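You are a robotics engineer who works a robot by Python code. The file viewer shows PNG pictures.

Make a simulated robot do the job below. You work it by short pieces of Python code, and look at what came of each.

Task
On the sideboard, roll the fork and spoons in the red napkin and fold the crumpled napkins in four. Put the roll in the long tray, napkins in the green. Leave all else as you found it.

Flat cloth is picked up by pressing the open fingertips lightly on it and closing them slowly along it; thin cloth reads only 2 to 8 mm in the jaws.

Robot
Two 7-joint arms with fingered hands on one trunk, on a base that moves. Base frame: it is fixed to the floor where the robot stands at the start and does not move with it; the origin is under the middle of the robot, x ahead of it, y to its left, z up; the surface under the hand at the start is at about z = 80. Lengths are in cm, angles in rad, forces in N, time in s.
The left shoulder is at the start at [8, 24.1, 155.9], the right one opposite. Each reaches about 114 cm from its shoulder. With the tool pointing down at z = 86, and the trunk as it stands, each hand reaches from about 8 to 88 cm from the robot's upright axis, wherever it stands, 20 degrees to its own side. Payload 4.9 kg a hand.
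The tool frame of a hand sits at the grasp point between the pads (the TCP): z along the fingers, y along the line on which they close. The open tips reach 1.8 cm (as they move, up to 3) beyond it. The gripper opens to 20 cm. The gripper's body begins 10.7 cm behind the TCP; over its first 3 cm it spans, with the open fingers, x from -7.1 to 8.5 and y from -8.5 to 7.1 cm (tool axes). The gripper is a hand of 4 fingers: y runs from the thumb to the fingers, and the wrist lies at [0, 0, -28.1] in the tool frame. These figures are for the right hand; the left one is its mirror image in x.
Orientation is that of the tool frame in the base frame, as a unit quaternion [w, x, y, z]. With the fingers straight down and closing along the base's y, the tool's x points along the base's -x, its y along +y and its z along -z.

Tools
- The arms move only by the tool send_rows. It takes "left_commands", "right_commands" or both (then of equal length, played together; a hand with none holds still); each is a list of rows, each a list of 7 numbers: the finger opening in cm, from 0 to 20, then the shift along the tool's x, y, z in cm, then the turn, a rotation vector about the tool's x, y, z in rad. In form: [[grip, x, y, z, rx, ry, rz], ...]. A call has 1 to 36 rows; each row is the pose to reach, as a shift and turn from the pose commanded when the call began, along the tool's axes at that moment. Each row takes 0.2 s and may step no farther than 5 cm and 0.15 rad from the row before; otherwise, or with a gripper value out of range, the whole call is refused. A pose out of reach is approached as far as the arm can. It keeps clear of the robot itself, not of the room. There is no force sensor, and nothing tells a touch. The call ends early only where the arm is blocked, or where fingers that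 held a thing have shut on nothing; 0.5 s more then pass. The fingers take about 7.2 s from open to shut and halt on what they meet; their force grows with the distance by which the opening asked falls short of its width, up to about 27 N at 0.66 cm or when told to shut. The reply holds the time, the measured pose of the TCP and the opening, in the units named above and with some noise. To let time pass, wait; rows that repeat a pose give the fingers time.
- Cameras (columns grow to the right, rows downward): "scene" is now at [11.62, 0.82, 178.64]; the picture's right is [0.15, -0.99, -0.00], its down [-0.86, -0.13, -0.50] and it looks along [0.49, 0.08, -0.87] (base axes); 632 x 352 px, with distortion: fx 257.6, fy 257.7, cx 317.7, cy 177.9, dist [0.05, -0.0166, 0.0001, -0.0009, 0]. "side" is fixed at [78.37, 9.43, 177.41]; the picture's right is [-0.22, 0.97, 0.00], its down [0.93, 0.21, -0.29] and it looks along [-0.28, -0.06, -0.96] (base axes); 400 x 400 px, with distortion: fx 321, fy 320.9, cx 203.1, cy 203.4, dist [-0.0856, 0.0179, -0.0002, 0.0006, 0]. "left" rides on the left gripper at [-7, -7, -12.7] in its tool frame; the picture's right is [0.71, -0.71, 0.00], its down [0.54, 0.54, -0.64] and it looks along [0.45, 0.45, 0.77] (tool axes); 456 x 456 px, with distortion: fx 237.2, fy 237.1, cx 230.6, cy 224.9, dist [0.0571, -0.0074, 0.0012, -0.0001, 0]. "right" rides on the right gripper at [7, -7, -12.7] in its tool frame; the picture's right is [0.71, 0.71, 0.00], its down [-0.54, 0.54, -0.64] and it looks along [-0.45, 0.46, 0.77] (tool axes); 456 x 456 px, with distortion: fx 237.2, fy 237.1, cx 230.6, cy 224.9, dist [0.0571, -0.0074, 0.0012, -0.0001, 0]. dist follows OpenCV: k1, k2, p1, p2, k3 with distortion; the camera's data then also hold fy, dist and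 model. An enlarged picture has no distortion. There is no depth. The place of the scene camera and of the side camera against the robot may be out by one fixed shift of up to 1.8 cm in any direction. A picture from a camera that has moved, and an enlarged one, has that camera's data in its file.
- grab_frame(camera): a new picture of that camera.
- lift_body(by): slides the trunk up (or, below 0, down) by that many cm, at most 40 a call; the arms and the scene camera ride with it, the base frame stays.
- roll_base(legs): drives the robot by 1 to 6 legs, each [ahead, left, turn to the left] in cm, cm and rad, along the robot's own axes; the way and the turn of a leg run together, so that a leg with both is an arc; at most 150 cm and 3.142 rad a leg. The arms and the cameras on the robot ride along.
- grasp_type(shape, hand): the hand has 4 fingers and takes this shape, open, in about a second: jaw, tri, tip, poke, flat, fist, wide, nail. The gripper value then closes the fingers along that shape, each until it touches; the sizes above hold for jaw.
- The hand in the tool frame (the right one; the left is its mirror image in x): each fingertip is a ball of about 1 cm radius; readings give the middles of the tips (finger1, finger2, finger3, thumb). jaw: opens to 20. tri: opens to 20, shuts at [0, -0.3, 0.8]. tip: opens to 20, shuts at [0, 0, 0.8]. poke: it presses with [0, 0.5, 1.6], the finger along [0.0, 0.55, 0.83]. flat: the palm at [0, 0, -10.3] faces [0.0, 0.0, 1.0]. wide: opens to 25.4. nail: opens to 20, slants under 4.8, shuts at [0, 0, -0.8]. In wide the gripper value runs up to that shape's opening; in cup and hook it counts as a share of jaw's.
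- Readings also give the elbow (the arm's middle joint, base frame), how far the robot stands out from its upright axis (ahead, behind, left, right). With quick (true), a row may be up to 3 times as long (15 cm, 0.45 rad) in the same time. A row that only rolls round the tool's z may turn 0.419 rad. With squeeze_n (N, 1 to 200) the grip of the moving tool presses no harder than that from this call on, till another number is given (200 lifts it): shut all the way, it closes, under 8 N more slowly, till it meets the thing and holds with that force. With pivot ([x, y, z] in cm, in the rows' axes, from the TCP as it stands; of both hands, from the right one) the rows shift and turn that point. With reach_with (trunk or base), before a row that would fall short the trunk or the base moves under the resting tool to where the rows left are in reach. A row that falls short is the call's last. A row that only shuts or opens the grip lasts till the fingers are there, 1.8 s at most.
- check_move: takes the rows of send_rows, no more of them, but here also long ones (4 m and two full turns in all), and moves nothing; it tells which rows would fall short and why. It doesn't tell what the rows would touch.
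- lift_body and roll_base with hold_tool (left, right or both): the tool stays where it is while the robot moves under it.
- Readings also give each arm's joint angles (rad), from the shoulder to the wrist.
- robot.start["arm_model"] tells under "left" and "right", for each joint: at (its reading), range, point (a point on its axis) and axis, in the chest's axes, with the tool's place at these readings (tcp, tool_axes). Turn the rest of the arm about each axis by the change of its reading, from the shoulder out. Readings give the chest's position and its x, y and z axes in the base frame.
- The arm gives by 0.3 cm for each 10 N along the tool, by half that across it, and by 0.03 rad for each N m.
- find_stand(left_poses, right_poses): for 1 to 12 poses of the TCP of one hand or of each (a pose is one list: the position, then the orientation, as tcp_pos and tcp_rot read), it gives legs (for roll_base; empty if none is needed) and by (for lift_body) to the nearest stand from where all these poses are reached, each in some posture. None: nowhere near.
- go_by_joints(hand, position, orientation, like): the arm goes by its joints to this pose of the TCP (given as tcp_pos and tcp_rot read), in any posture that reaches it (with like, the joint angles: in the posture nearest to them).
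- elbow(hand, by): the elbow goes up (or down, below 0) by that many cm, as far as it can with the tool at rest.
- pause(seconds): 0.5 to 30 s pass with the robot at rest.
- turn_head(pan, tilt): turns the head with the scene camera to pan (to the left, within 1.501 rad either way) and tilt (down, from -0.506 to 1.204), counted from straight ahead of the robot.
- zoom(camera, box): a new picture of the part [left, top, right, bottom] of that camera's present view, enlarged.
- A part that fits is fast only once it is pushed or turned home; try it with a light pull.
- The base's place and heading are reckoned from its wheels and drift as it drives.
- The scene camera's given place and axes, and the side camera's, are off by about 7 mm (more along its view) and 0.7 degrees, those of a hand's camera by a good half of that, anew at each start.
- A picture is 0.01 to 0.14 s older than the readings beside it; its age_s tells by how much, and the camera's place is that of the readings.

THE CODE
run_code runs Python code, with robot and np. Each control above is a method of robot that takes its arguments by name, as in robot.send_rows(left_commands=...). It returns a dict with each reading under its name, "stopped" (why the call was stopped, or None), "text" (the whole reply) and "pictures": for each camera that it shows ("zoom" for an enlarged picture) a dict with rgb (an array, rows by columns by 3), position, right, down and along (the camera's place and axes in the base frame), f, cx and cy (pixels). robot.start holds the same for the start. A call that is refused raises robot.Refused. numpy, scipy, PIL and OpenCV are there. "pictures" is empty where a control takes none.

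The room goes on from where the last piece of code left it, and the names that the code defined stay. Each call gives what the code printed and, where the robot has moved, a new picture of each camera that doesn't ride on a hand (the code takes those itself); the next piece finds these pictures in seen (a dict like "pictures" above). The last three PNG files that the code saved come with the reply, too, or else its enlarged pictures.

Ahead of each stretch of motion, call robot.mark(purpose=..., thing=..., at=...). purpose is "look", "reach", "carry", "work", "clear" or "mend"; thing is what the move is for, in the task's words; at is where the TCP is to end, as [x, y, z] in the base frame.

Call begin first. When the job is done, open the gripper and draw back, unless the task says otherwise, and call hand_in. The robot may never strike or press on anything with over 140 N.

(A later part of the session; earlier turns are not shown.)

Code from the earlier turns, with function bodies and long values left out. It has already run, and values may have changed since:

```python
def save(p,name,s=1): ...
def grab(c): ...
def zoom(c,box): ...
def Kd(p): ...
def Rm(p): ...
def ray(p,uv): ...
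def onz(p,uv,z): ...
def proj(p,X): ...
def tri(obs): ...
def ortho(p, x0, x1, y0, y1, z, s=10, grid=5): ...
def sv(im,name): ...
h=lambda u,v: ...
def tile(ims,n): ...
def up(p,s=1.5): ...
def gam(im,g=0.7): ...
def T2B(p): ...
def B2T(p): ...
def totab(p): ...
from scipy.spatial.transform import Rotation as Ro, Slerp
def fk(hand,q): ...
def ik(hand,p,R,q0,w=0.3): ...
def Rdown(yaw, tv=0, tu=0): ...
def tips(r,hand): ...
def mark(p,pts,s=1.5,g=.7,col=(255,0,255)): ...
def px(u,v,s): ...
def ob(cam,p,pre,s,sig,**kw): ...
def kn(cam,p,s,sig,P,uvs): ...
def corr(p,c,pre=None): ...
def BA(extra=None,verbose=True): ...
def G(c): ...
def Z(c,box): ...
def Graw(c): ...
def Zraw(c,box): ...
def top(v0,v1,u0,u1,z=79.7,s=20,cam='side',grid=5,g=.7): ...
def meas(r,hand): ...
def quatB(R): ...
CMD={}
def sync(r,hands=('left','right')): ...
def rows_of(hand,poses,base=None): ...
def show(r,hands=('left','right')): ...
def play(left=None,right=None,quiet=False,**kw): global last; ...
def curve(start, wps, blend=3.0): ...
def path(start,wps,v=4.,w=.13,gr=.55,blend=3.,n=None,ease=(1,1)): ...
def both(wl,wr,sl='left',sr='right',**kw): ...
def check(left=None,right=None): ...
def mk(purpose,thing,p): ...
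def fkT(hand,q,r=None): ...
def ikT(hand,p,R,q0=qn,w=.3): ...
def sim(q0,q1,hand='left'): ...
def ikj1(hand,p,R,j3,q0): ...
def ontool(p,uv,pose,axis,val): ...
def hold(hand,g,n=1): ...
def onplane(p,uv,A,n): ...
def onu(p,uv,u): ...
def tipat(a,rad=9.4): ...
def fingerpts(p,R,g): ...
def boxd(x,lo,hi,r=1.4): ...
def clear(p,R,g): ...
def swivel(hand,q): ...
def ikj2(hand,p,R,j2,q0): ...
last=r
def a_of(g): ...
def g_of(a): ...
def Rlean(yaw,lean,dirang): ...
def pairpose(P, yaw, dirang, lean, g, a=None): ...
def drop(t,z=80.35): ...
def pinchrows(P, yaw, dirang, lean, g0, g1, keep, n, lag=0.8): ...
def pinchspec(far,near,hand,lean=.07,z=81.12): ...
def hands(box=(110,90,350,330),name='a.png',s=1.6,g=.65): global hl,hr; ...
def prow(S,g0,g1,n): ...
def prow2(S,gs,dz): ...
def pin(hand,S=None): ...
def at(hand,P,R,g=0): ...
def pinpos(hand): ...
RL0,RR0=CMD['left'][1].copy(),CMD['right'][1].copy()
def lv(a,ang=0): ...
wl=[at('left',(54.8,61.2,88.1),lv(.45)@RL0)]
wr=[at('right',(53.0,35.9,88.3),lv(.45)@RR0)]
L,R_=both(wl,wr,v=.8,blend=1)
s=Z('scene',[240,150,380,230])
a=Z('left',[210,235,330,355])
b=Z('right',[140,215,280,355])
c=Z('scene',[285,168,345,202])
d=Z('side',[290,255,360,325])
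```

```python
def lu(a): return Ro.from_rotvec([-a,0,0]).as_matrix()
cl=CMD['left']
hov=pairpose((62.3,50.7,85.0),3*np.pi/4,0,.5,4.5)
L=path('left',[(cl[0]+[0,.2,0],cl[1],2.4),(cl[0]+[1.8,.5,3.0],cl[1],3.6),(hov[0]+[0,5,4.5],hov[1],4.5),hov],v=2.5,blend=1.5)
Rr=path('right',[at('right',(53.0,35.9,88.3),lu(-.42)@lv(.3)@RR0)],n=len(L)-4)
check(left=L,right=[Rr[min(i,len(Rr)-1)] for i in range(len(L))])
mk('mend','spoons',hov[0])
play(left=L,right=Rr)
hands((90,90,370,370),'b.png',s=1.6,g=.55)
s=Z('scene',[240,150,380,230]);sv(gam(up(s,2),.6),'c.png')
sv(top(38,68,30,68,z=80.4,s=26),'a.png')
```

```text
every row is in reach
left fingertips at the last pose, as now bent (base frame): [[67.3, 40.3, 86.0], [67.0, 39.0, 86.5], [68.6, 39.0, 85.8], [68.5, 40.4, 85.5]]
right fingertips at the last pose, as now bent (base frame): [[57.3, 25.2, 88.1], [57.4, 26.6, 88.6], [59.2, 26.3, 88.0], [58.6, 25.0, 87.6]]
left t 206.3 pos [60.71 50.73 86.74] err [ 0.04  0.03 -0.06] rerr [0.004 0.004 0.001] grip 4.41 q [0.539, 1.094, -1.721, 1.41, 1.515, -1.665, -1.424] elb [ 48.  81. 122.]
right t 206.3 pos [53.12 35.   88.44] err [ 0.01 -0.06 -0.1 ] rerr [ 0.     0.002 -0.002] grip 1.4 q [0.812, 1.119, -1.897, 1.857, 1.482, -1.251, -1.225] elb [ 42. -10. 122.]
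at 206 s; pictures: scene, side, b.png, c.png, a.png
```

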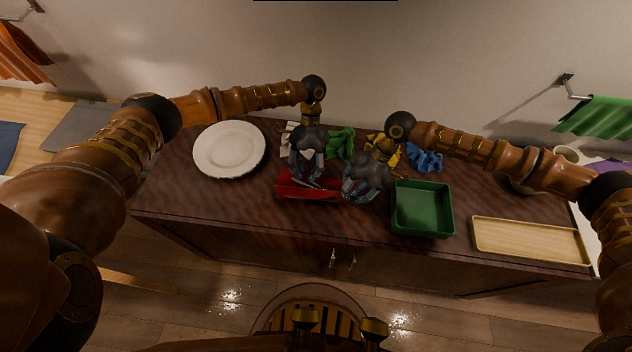

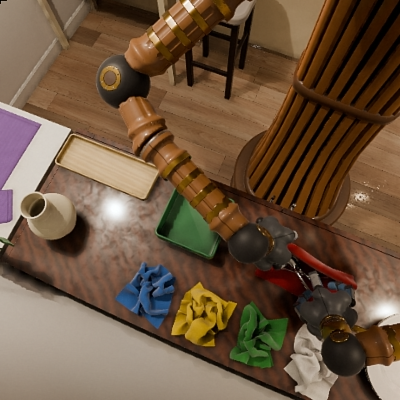

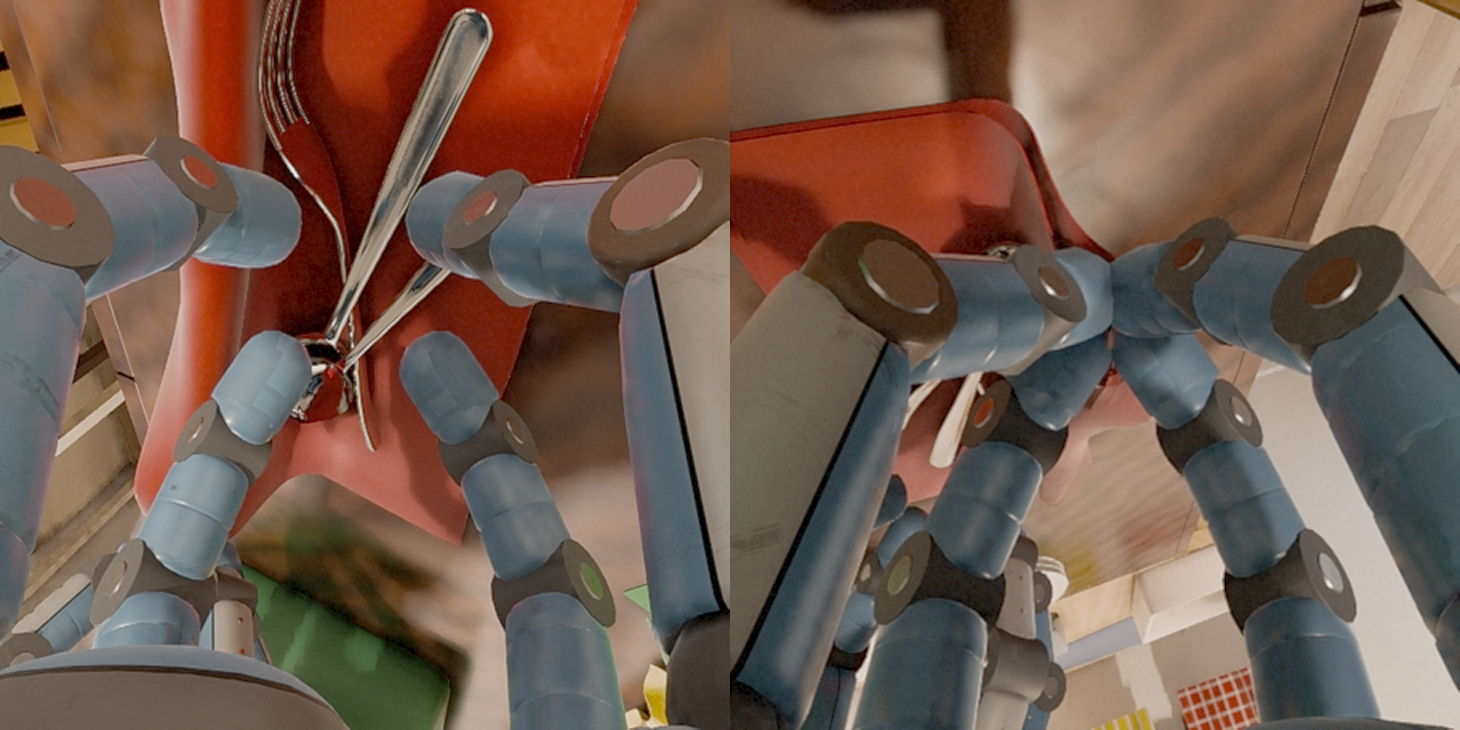

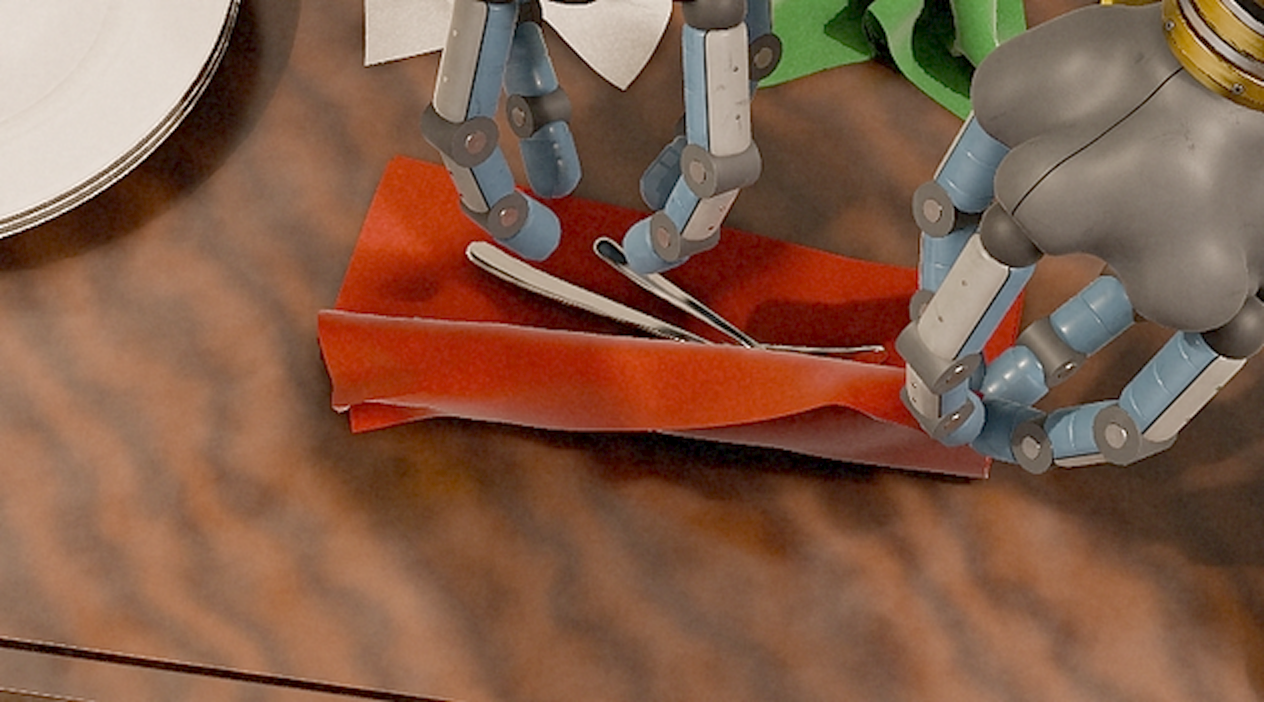

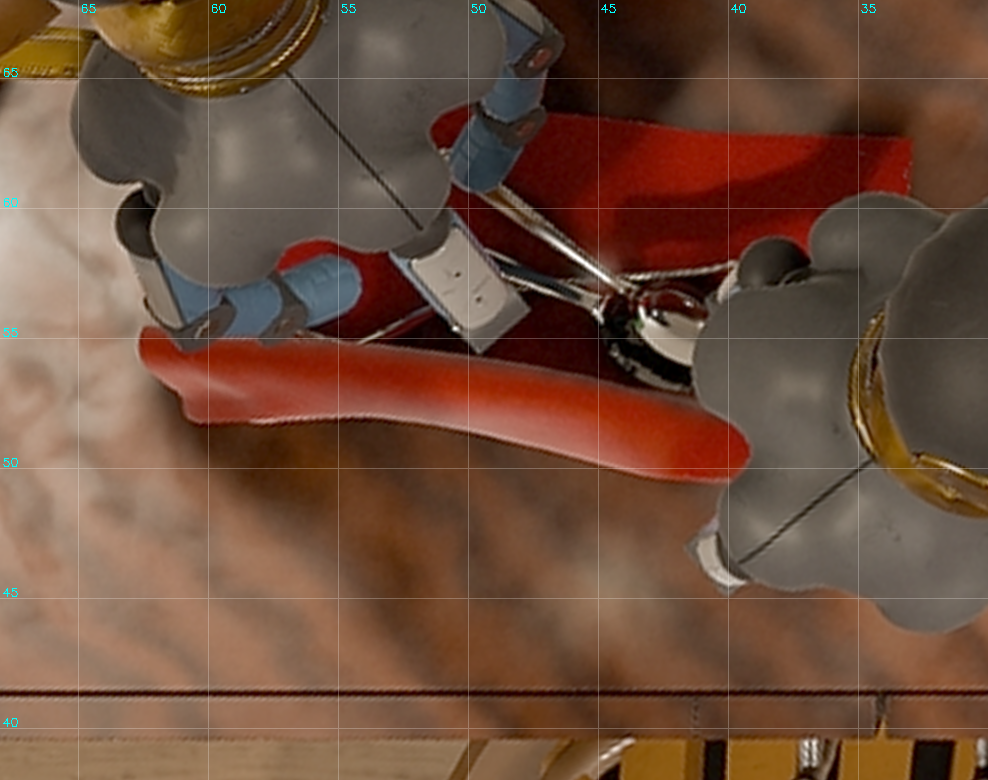

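```python
w=[pairpose((62.5,50.6,81.6),3*np.pi/4,0,.5,4.5),pairpose((60.5,50.9,81.6),3*np.pi/4-.03,-.03,.5,4.5),pairpose((58.5,51.3,81.65),3*np.pi/4-.08,-.08,.5,4.5)]
L=path('left',w,v=[1.5,.7,.6],blend=.5)
mk('mend','spoons',w[-1][0])
play(left=L)
print(tips(last,'left').round(2))
hands((90,90,370,370),'b.png',s=1.6,g=.55)
s=Z('scene',[240,150,380,230]);sv(gam(up(s,2),.6),'c.png')
sv(top(38,68,30,68,z=80.4,s=26),'a.png')
```

```text
left t 208.7 pos [56.95 51.47 83.47] err [0.08 0.04 0.02] rerr [-0.002 -0.002  0.006] grip 4.49 q [0.586, 1.056, -1.792, 1.484, 1.457, -1.634, -1.45] elb [ 46.  82. 120.]
[[54.79 53.87 83.85]
 [54.43 49.33 83.82]
 [58.47 48.99 81.61]
 [58.76 53.6  81.7 ]]
at 209 s; pictures: scene, side, b.png, c.png, a.png
```

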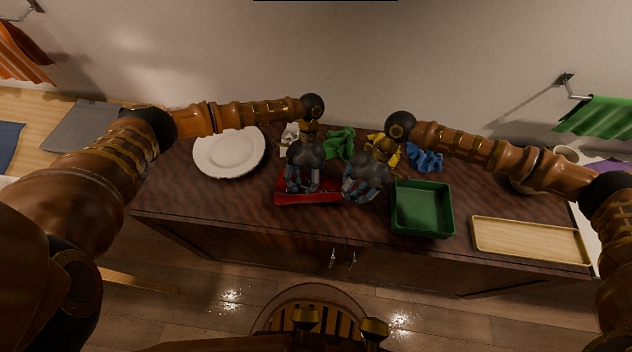

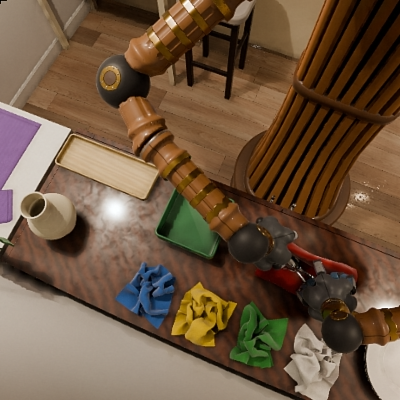

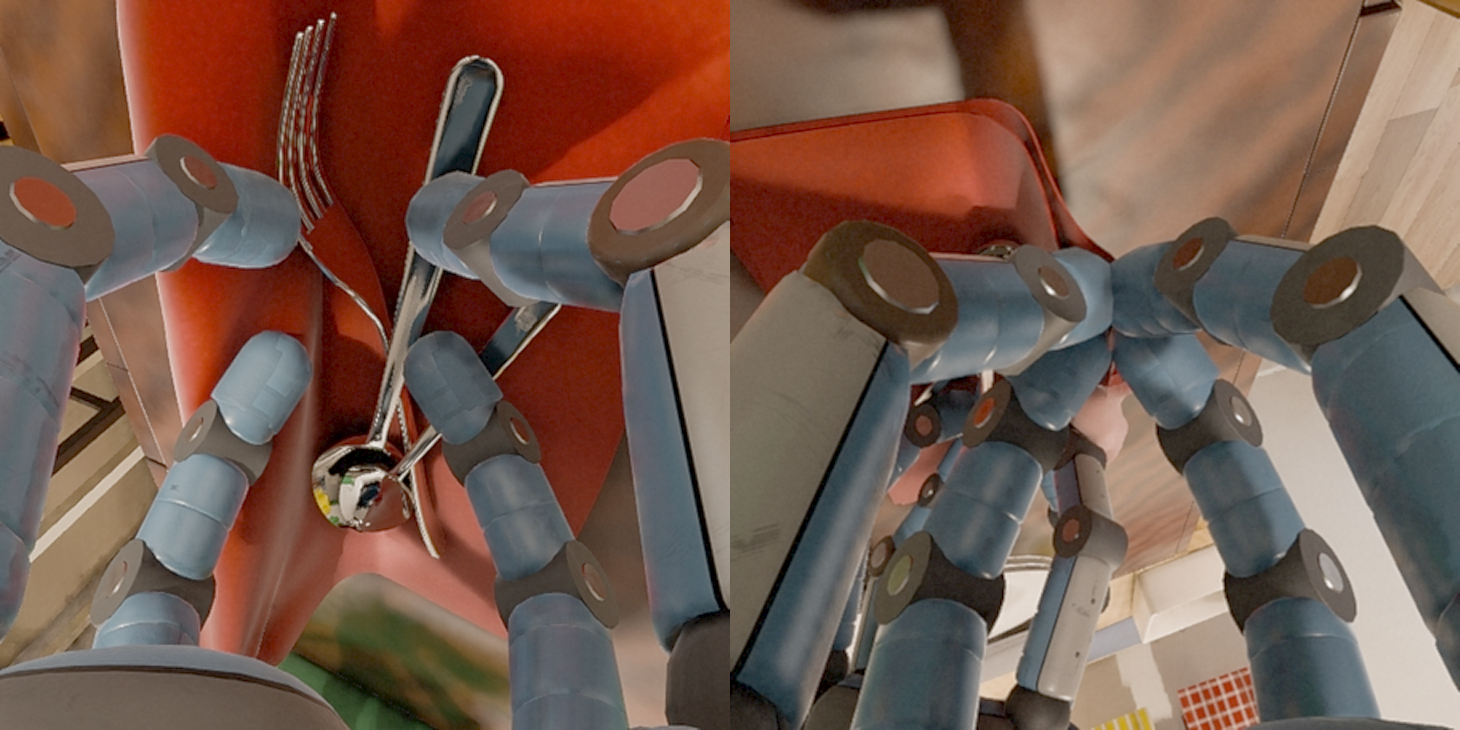

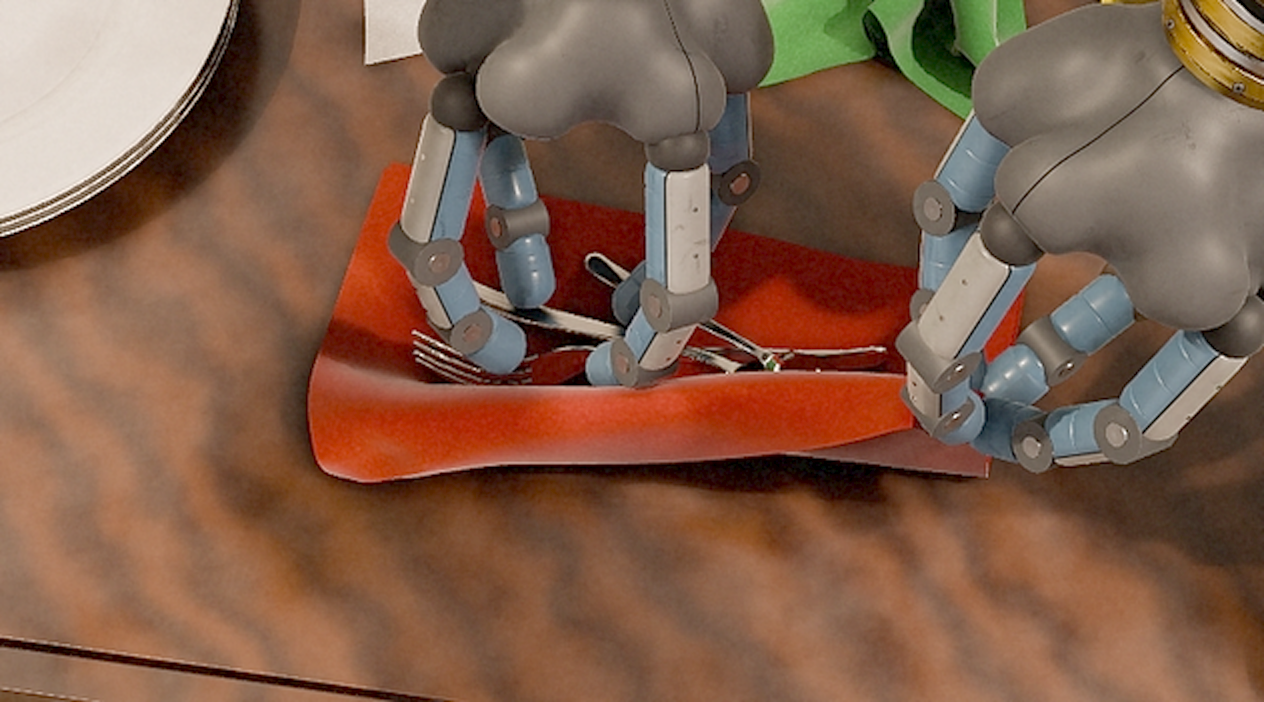

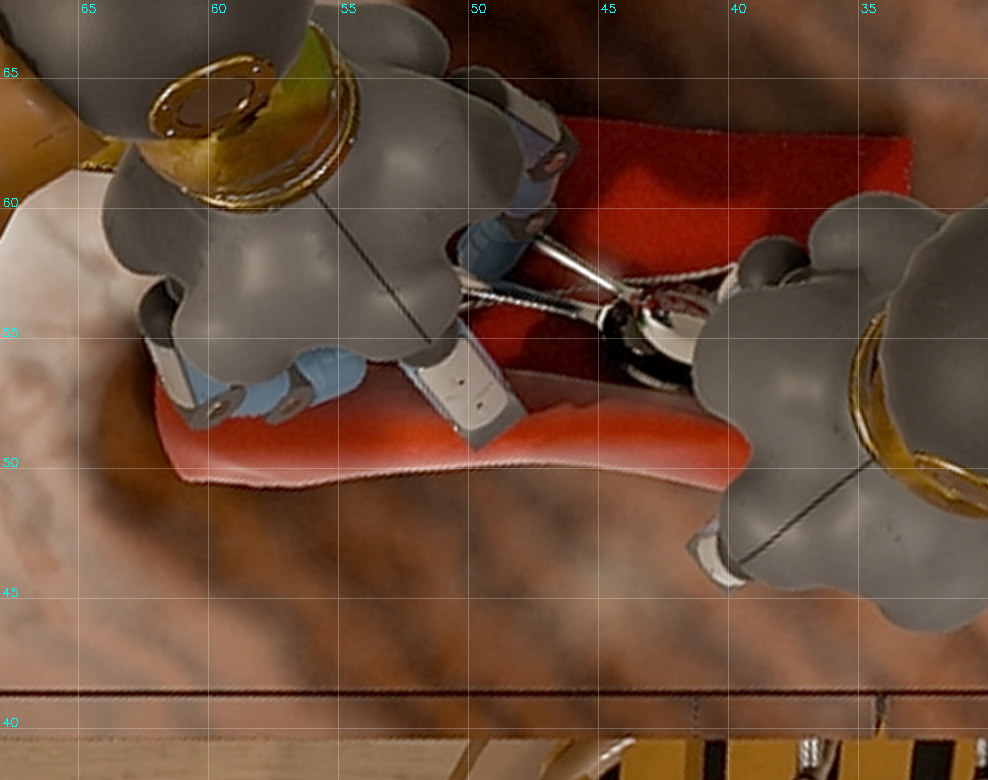

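```python
a=Z('left',[200,100,330,230]);b=Z('left',[200,190,330,320]);d=Z('side',[275,250,325,300])
sv(np.hstack([gam(up(a,1.6),.55),gam(up(b,1.6),.55)]),'a.png');sv(gam(up(d,2),.6),'b.png')
c=Z('scene',[280,168,345,205]);sv(gam(up(c,2),.6),'c.png')
```

```text
at 209 s; pictures: a.png, b.png, c.png
```

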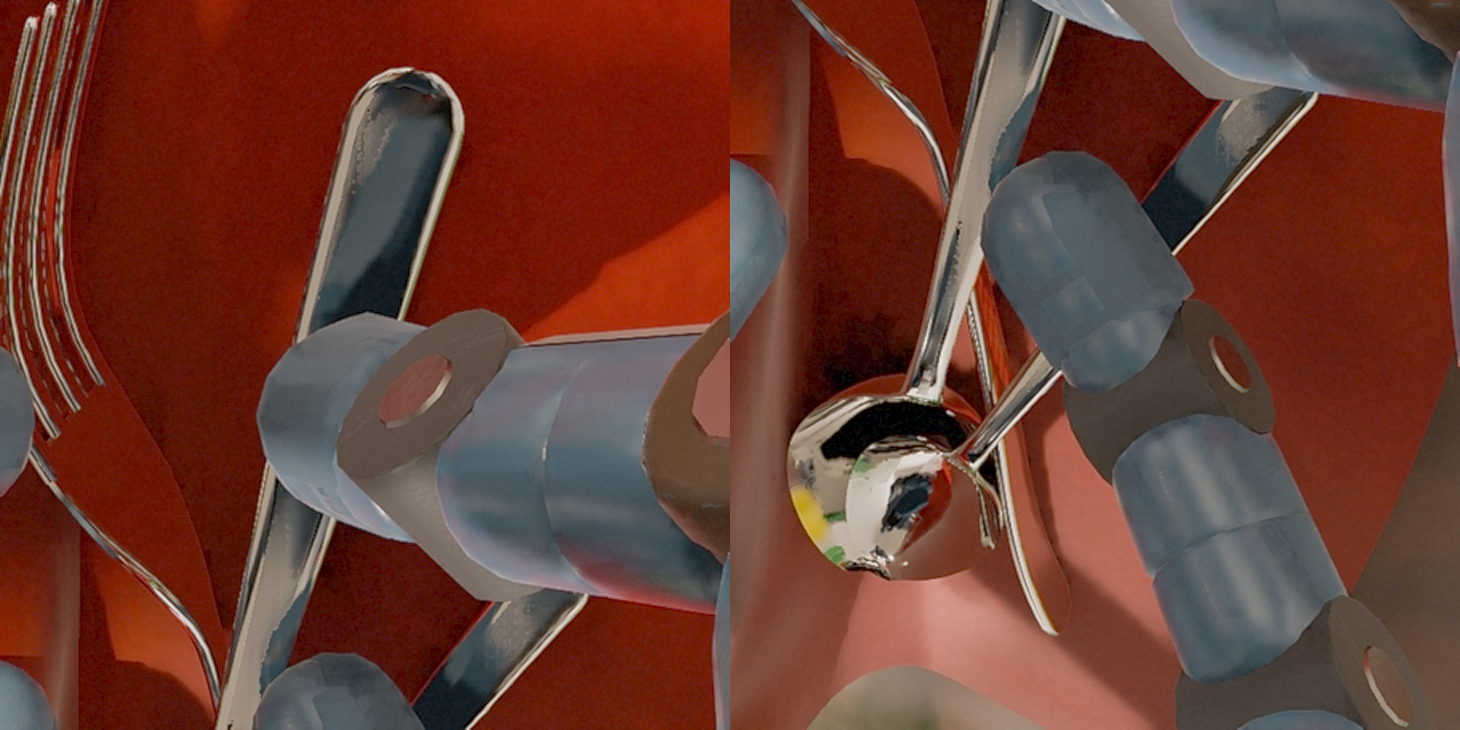

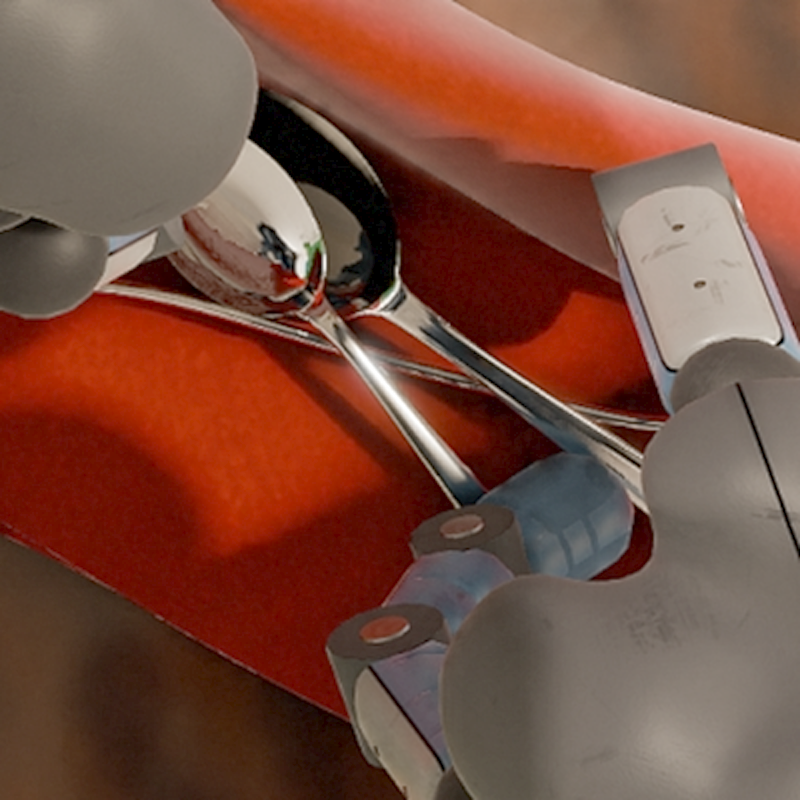

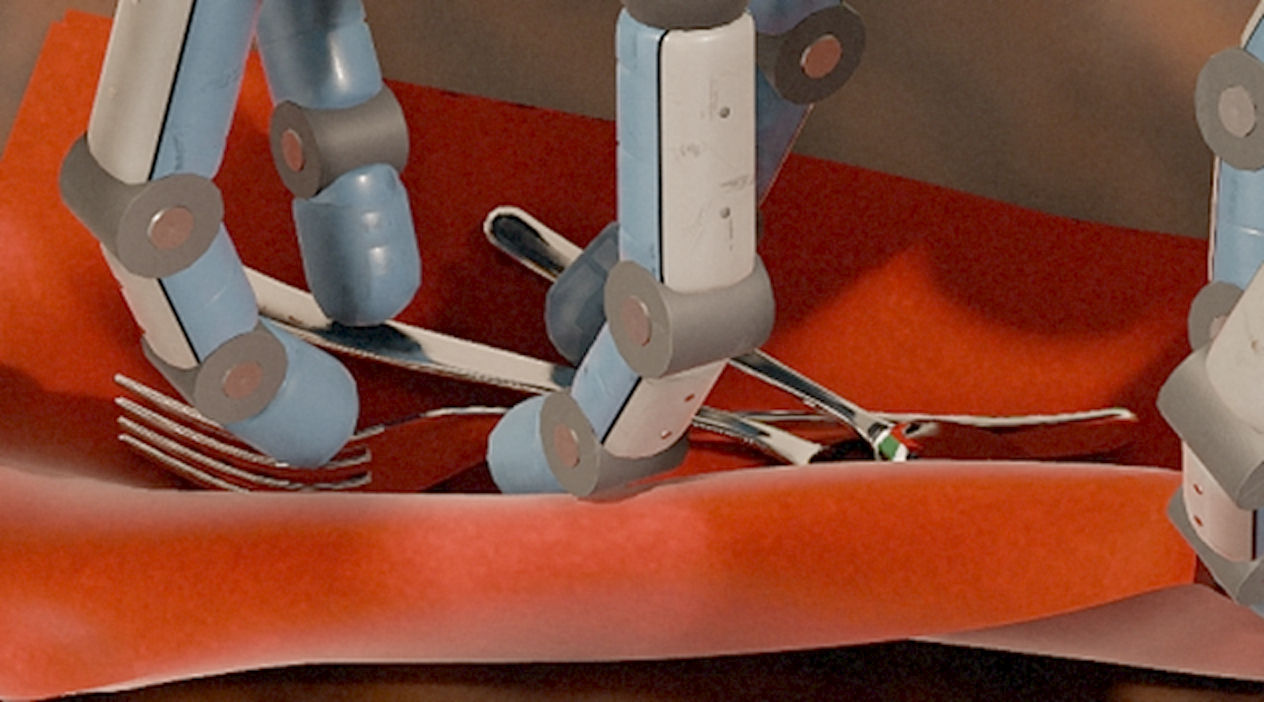

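```python
def online(p,uv,q,uv1,uv2):
    # point on the ray (p,uv) that projects onto the line uv1-uv2 in q
    zs=np.linspace(79,88,901);P=np.array([onz(p,uv,z) for z in zs[[0,-1]]]);P=P[0]+(P[1]-P[0])*((zs-79)/9)[:,None]
    w=proj(q,P);n=np.array(uv2)-np.array(uv1);n=np.array([-n[1],n[0]])/np.linalg.norm(n)
    return P[np.argmin(abs((w-np.array(uv1))@n))].round(2)
B=lambda x,y:px(x-730,y,1.6)
print('tea neck',tri([(b,B(968,458)),(d,px(320,312,2)),(c,px(880,432,2))]))
for uv in [(370,372),(420,440),(465,495)]: print('tea',online(d,px(*uv,2),b,B(968,458),B(1265,100)))
print('tea end',online(c,px(505,225,2),b,B(968,458),B(1265,100)))
print('big neck',tri([(b,B(925,395)),(d,px(395,302,2)),(c,px(808,452,2))]))
for uv in [(480,365),(560,420),(630,470)]: print('big',online(d,px(*uv,2),b,B(925,395),B(1025,0)))
for uv in [(550,378),(400,342),(270,300)]: print('big',online(c,px(*uv,2),a,px(260,700,1.6),px(405,100,1.6)))
print('big end',onz(a,px(408,90,1.6),80.6))
print('fork end',tri([(b,B(1050,630)),(c,px(1130,413,2))]))
print('fork tine',tri([(a,px(95,2,1.6)),(c,px(117,436,2))]),tri([(a,px(32,20,1.6)),(c,px(117,376,2))]))
print('fork neck',online(c,px(480,411,2),a,px(195,640,1.6),px(215,700,1.6)))
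```

```text
tea neck (array([56.82, 43.41, 81.68]), [0.2, 0.08, 0.21])
tea [57.42 44.88 80.88]
tea [58.16 46.26 80.37]
tea [58.77 47.42 80.13]
tea end [60.38 51.   81.64]
big neck (array([56.14, 44.68, 81.77]), [0.21, 0.03, 0.21])
big [57.51 45.41 86.18]
big [57.82 47.1  85.89]
big [58.23 48.43 86.16]
big [57.28 49.62 81.52]
big [57.83 52.64 81.12]
big [58.4  55.29 81.06]
big end [58.63367722 56.96094882 80.6       ]
fork end (array([58.08, 38.68, 81.21]), [0.2, 0.2])
fork tine (array([55.15, 57.69, 80.91]), [0.03, 0.03]) (array([55.53, 57.74, 82.6 ]), [0.18, 0.18])
fork neck [56.22 50.79 81.86]
at 209 s; pictures: none, as the robot has not moved
```

```python
Y=3*np.pi/4
w=[pairpose((58.7,51.3,82.9),Y-.08,-.08,.52,4.5),pairpose((62.9,52.0,82.8),Y,0,.57,4.5),pairpose((62.9,52.1,81.3),Y,0,.57,4.5),
   pairpose((60.6,52.4,81.3),Y+.12,.12,.57,4.5),pairpose((58.7,52.7,81.3),Y+.25,.25,.57,4.5)]
print([tuple((p+R@np.array([x*3.25,y*3.25,.8])).round(1)) for p,R,g in w[-1:] for x,y in[(1,0),(0,1),(-1,0),(0,-1)]])
L=path('left',w,v=[1.5,2,1,.6,.6],blend=.7)
mk('mend','spoons',w[-1][0])
play(left=L)
print(tips(last,'left').round(2))
hands((90,90,370,370),'b.png',s=1.6,g=.55)
s=Z('scene',[240,150,380,230]);sv(gam(up(s,2),.6),'c.png')
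sv(top(38,68,30,68,z=80.4,s=26),'a.png')
```

```text
[(np.float64(59.3), np.float64(50.5), np.float64(81.3)), (np.float64(55.5), np.float64(49.5), np.float64(83.8)), (np.float64(54.4), np.float64(54.0), np.float64(83.8)), (np.float64(58.1), np.float64(54.9), np.float64(81.3))]
left t 211.6 pos [57.29 52.39 83.19] err [ 0.05  0.06 -0.02] rerr [ 0.007 -0.002 -0.005] grip 4.49 q [0.67, 0.998, -1.742, 1.436, 1.513, -1.618, -1.276] elb [ 43.  84. 118.]
[[54.52 54.   83.74]
 [55.6  49.57 83.69]
 [59.38 50.49 81.2 ]
 [58.13 54.89 81.36]]
at 212 s; pictures: scene, side, b.png, c.png, a.png
```

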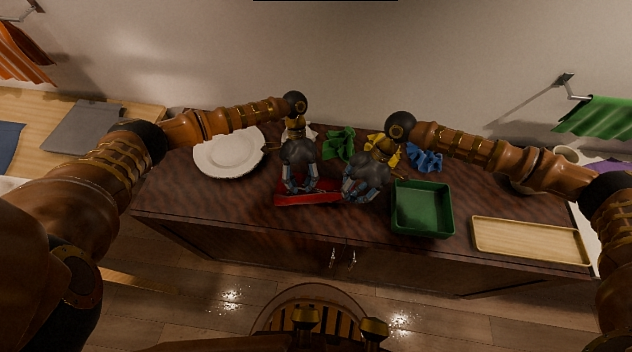

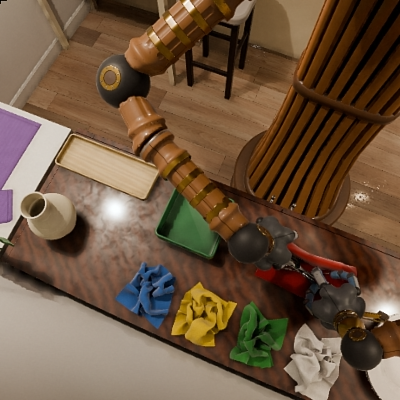

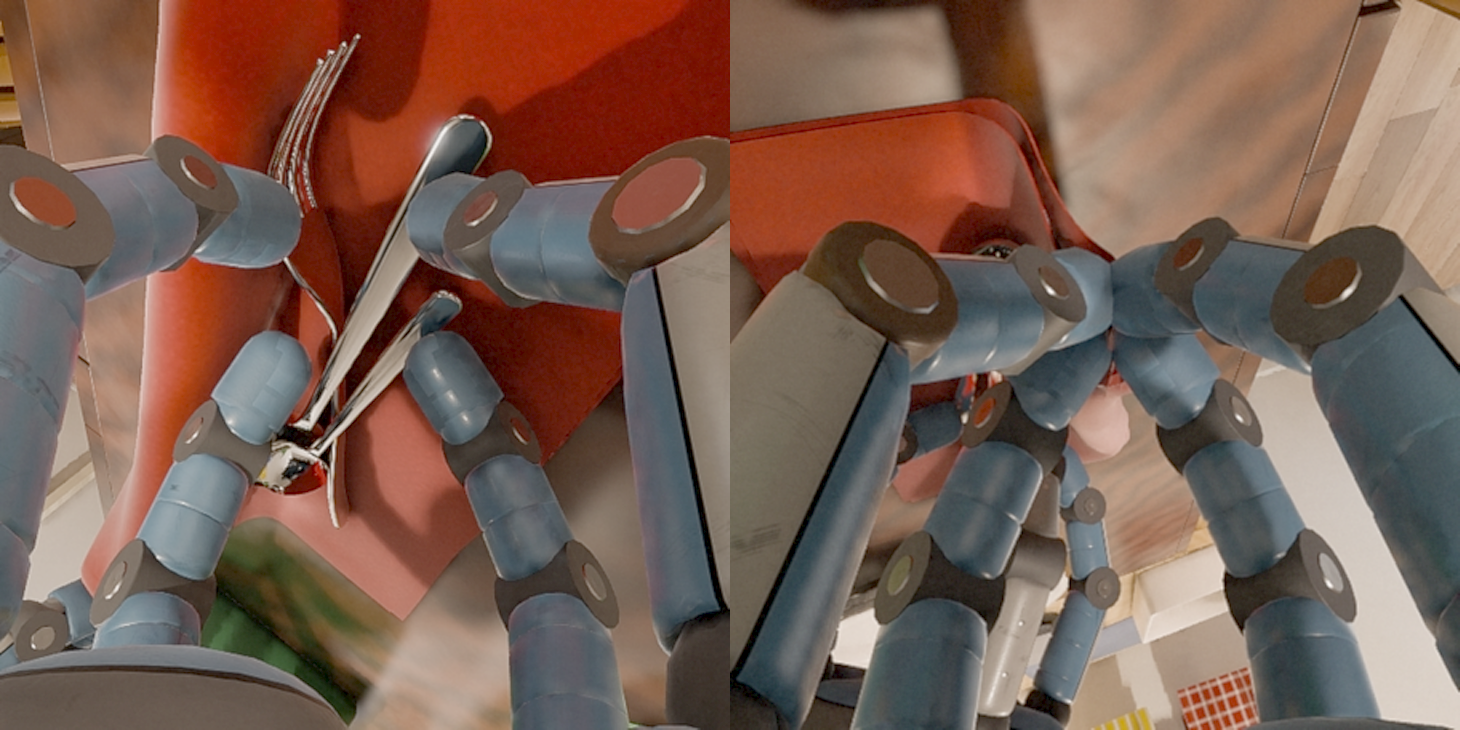

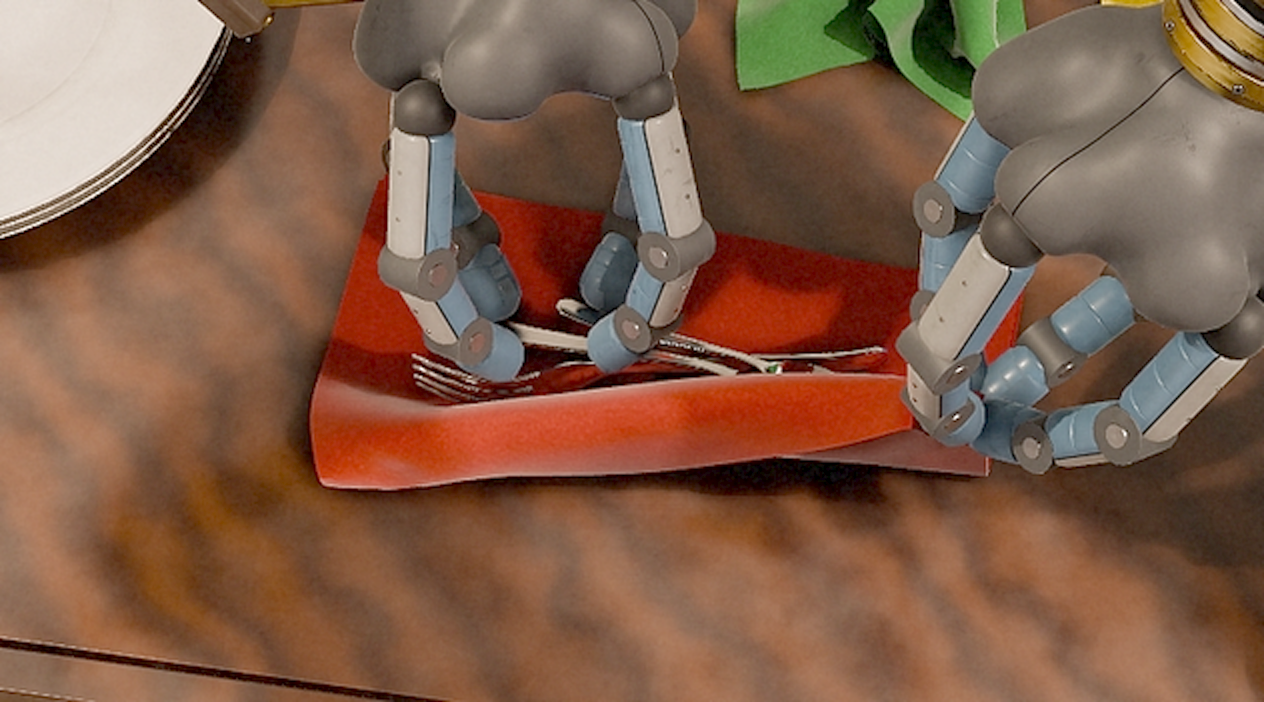

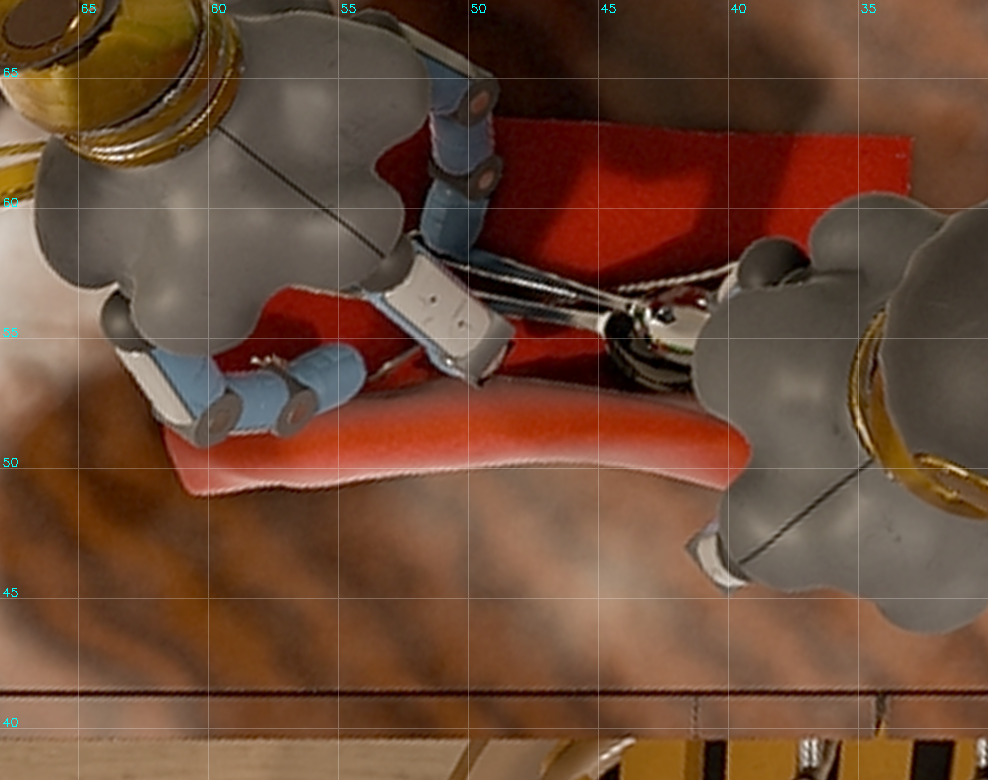

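```python
cl=CMD['left']
hov=(np.array([50.5,60.5,90.0]),Rdown(3*np.pi/4,-.3,0),7.0)
L=path('left',[(cl[0]+[1.2,.3,3.5],cl[1],4.6),(cl[0]+[.5,2.5,7.5],Rdown(3*np.pi/4+.1,.3,0),5.2),hov],v=2.5,blend=2)
check(left=L)
mk('reach','red napkin',hov[0])
play(left=L)
l=G('left');sv(gam(up(l,2),.55),'b.png')
s=Z('scene',[240,150,380,230]);sv(gam(up(s,2),.6),'c.png')
sv(top(38,68,30,68,z=80.4,s=26),'a.png')
```

```text
every row is in reach
left fingertips at the last pose, as now bent (base frame): [[58.5, 53.7, 88.5], [57.7, 49.3, 88.5], [62.0, 48.5, 89.9], [62.7, 53.0, 89.9]]
left t 214.4 pos [50.53 60.6  90.01] err [0.03 0.1  0.01] rerr [-0.001  0.001  0.003] grip 6.9 q [1.152, 1.185, -2.19, 2.374, 0.559, -1.417, -0.932] elb [ 31. 100. 124.]
at 214 s; pictures: scene, side, b.png, c.png, a.png
```

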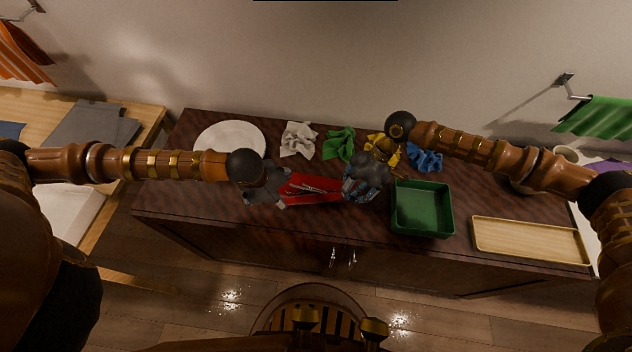

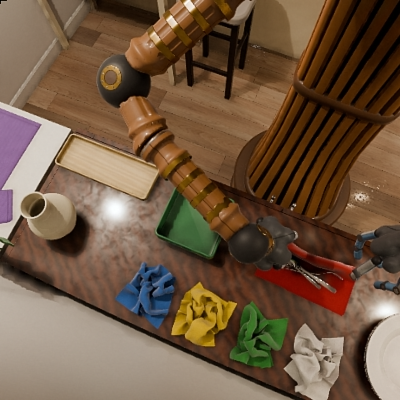

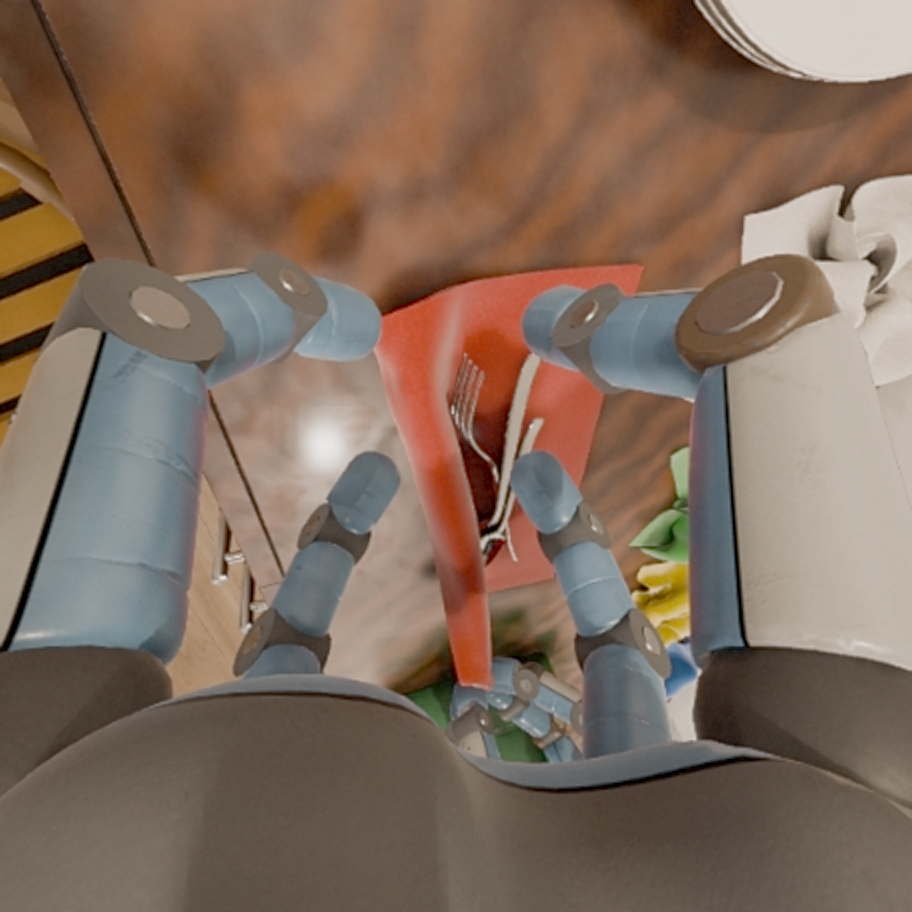

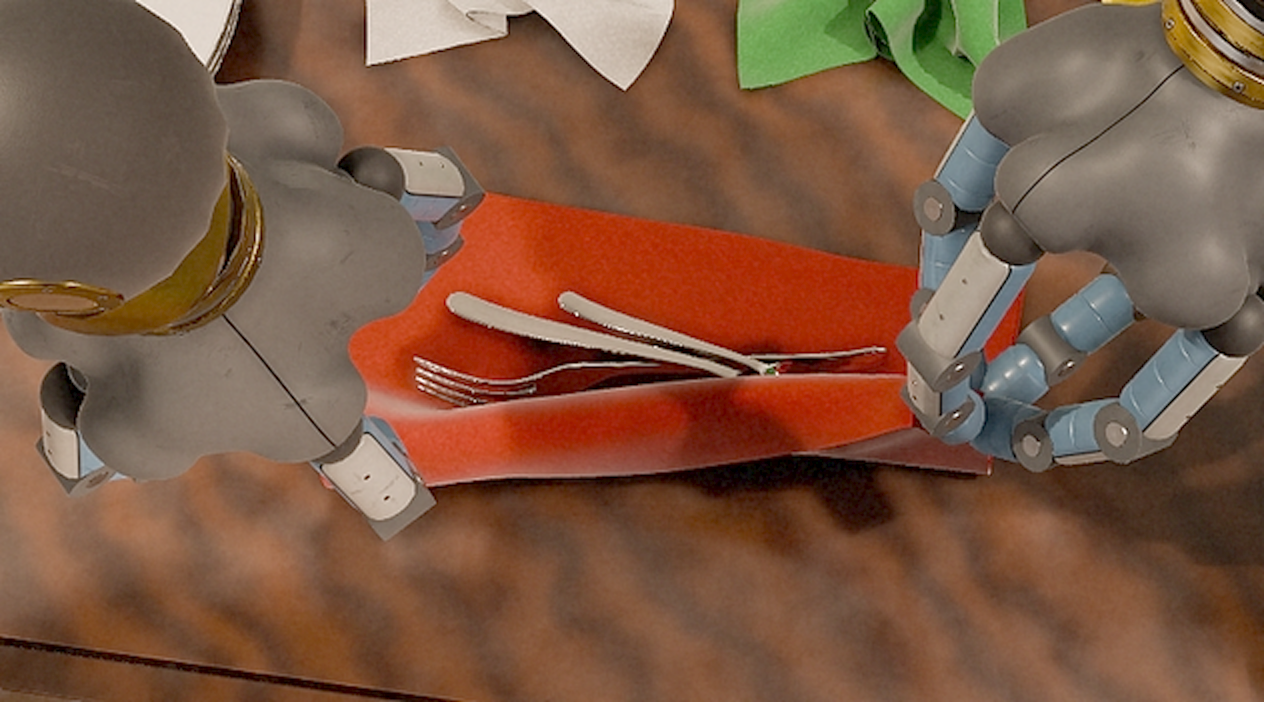

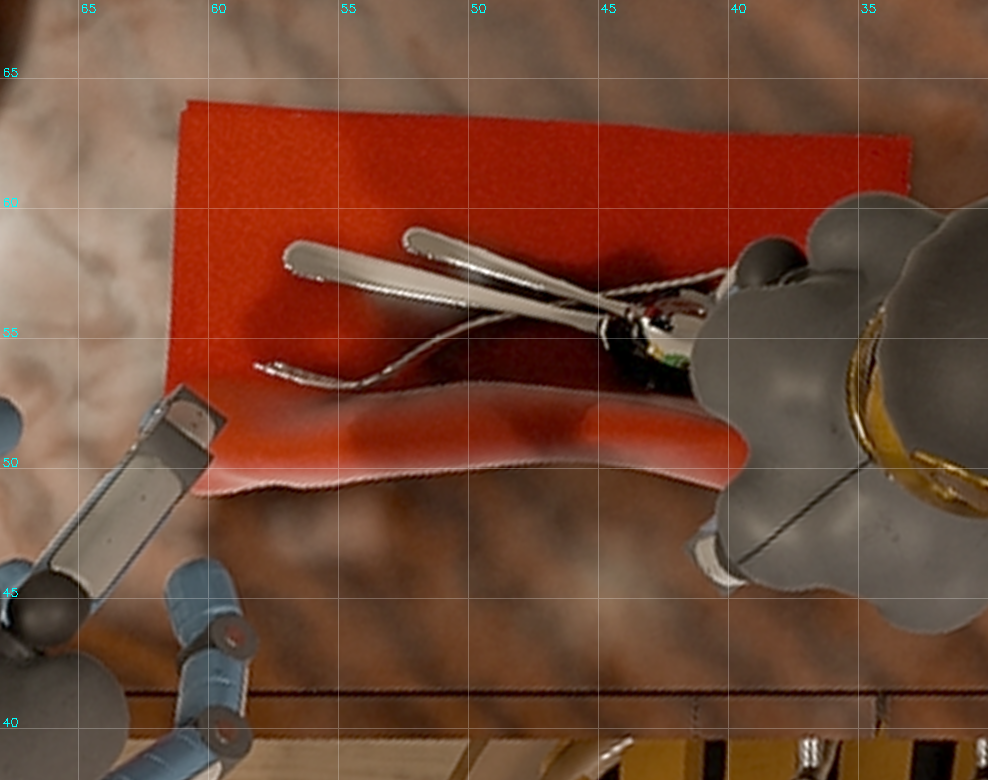

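```python
a=Z('left',[165,120,265,220]);b=Z('left',[175,220,305,350]);c=Z('right',[190,215,290,315]);d=Z('right',[180,100,280,200])
sv(np.hstack([gam(up(a,1.6),.5),gam(up(b,1.6),.5)]),'a.png');sv(np.hstack([gam(up(c,1.6),.5),gam(up(d,1.6),.5)]),'b.png')
e=Z('scene',[272,185,345,212]);sv(gam(up(e,2),.5),'c.png')
```

```text
at 214 s; pictures: a.png, b.png, c.png
```

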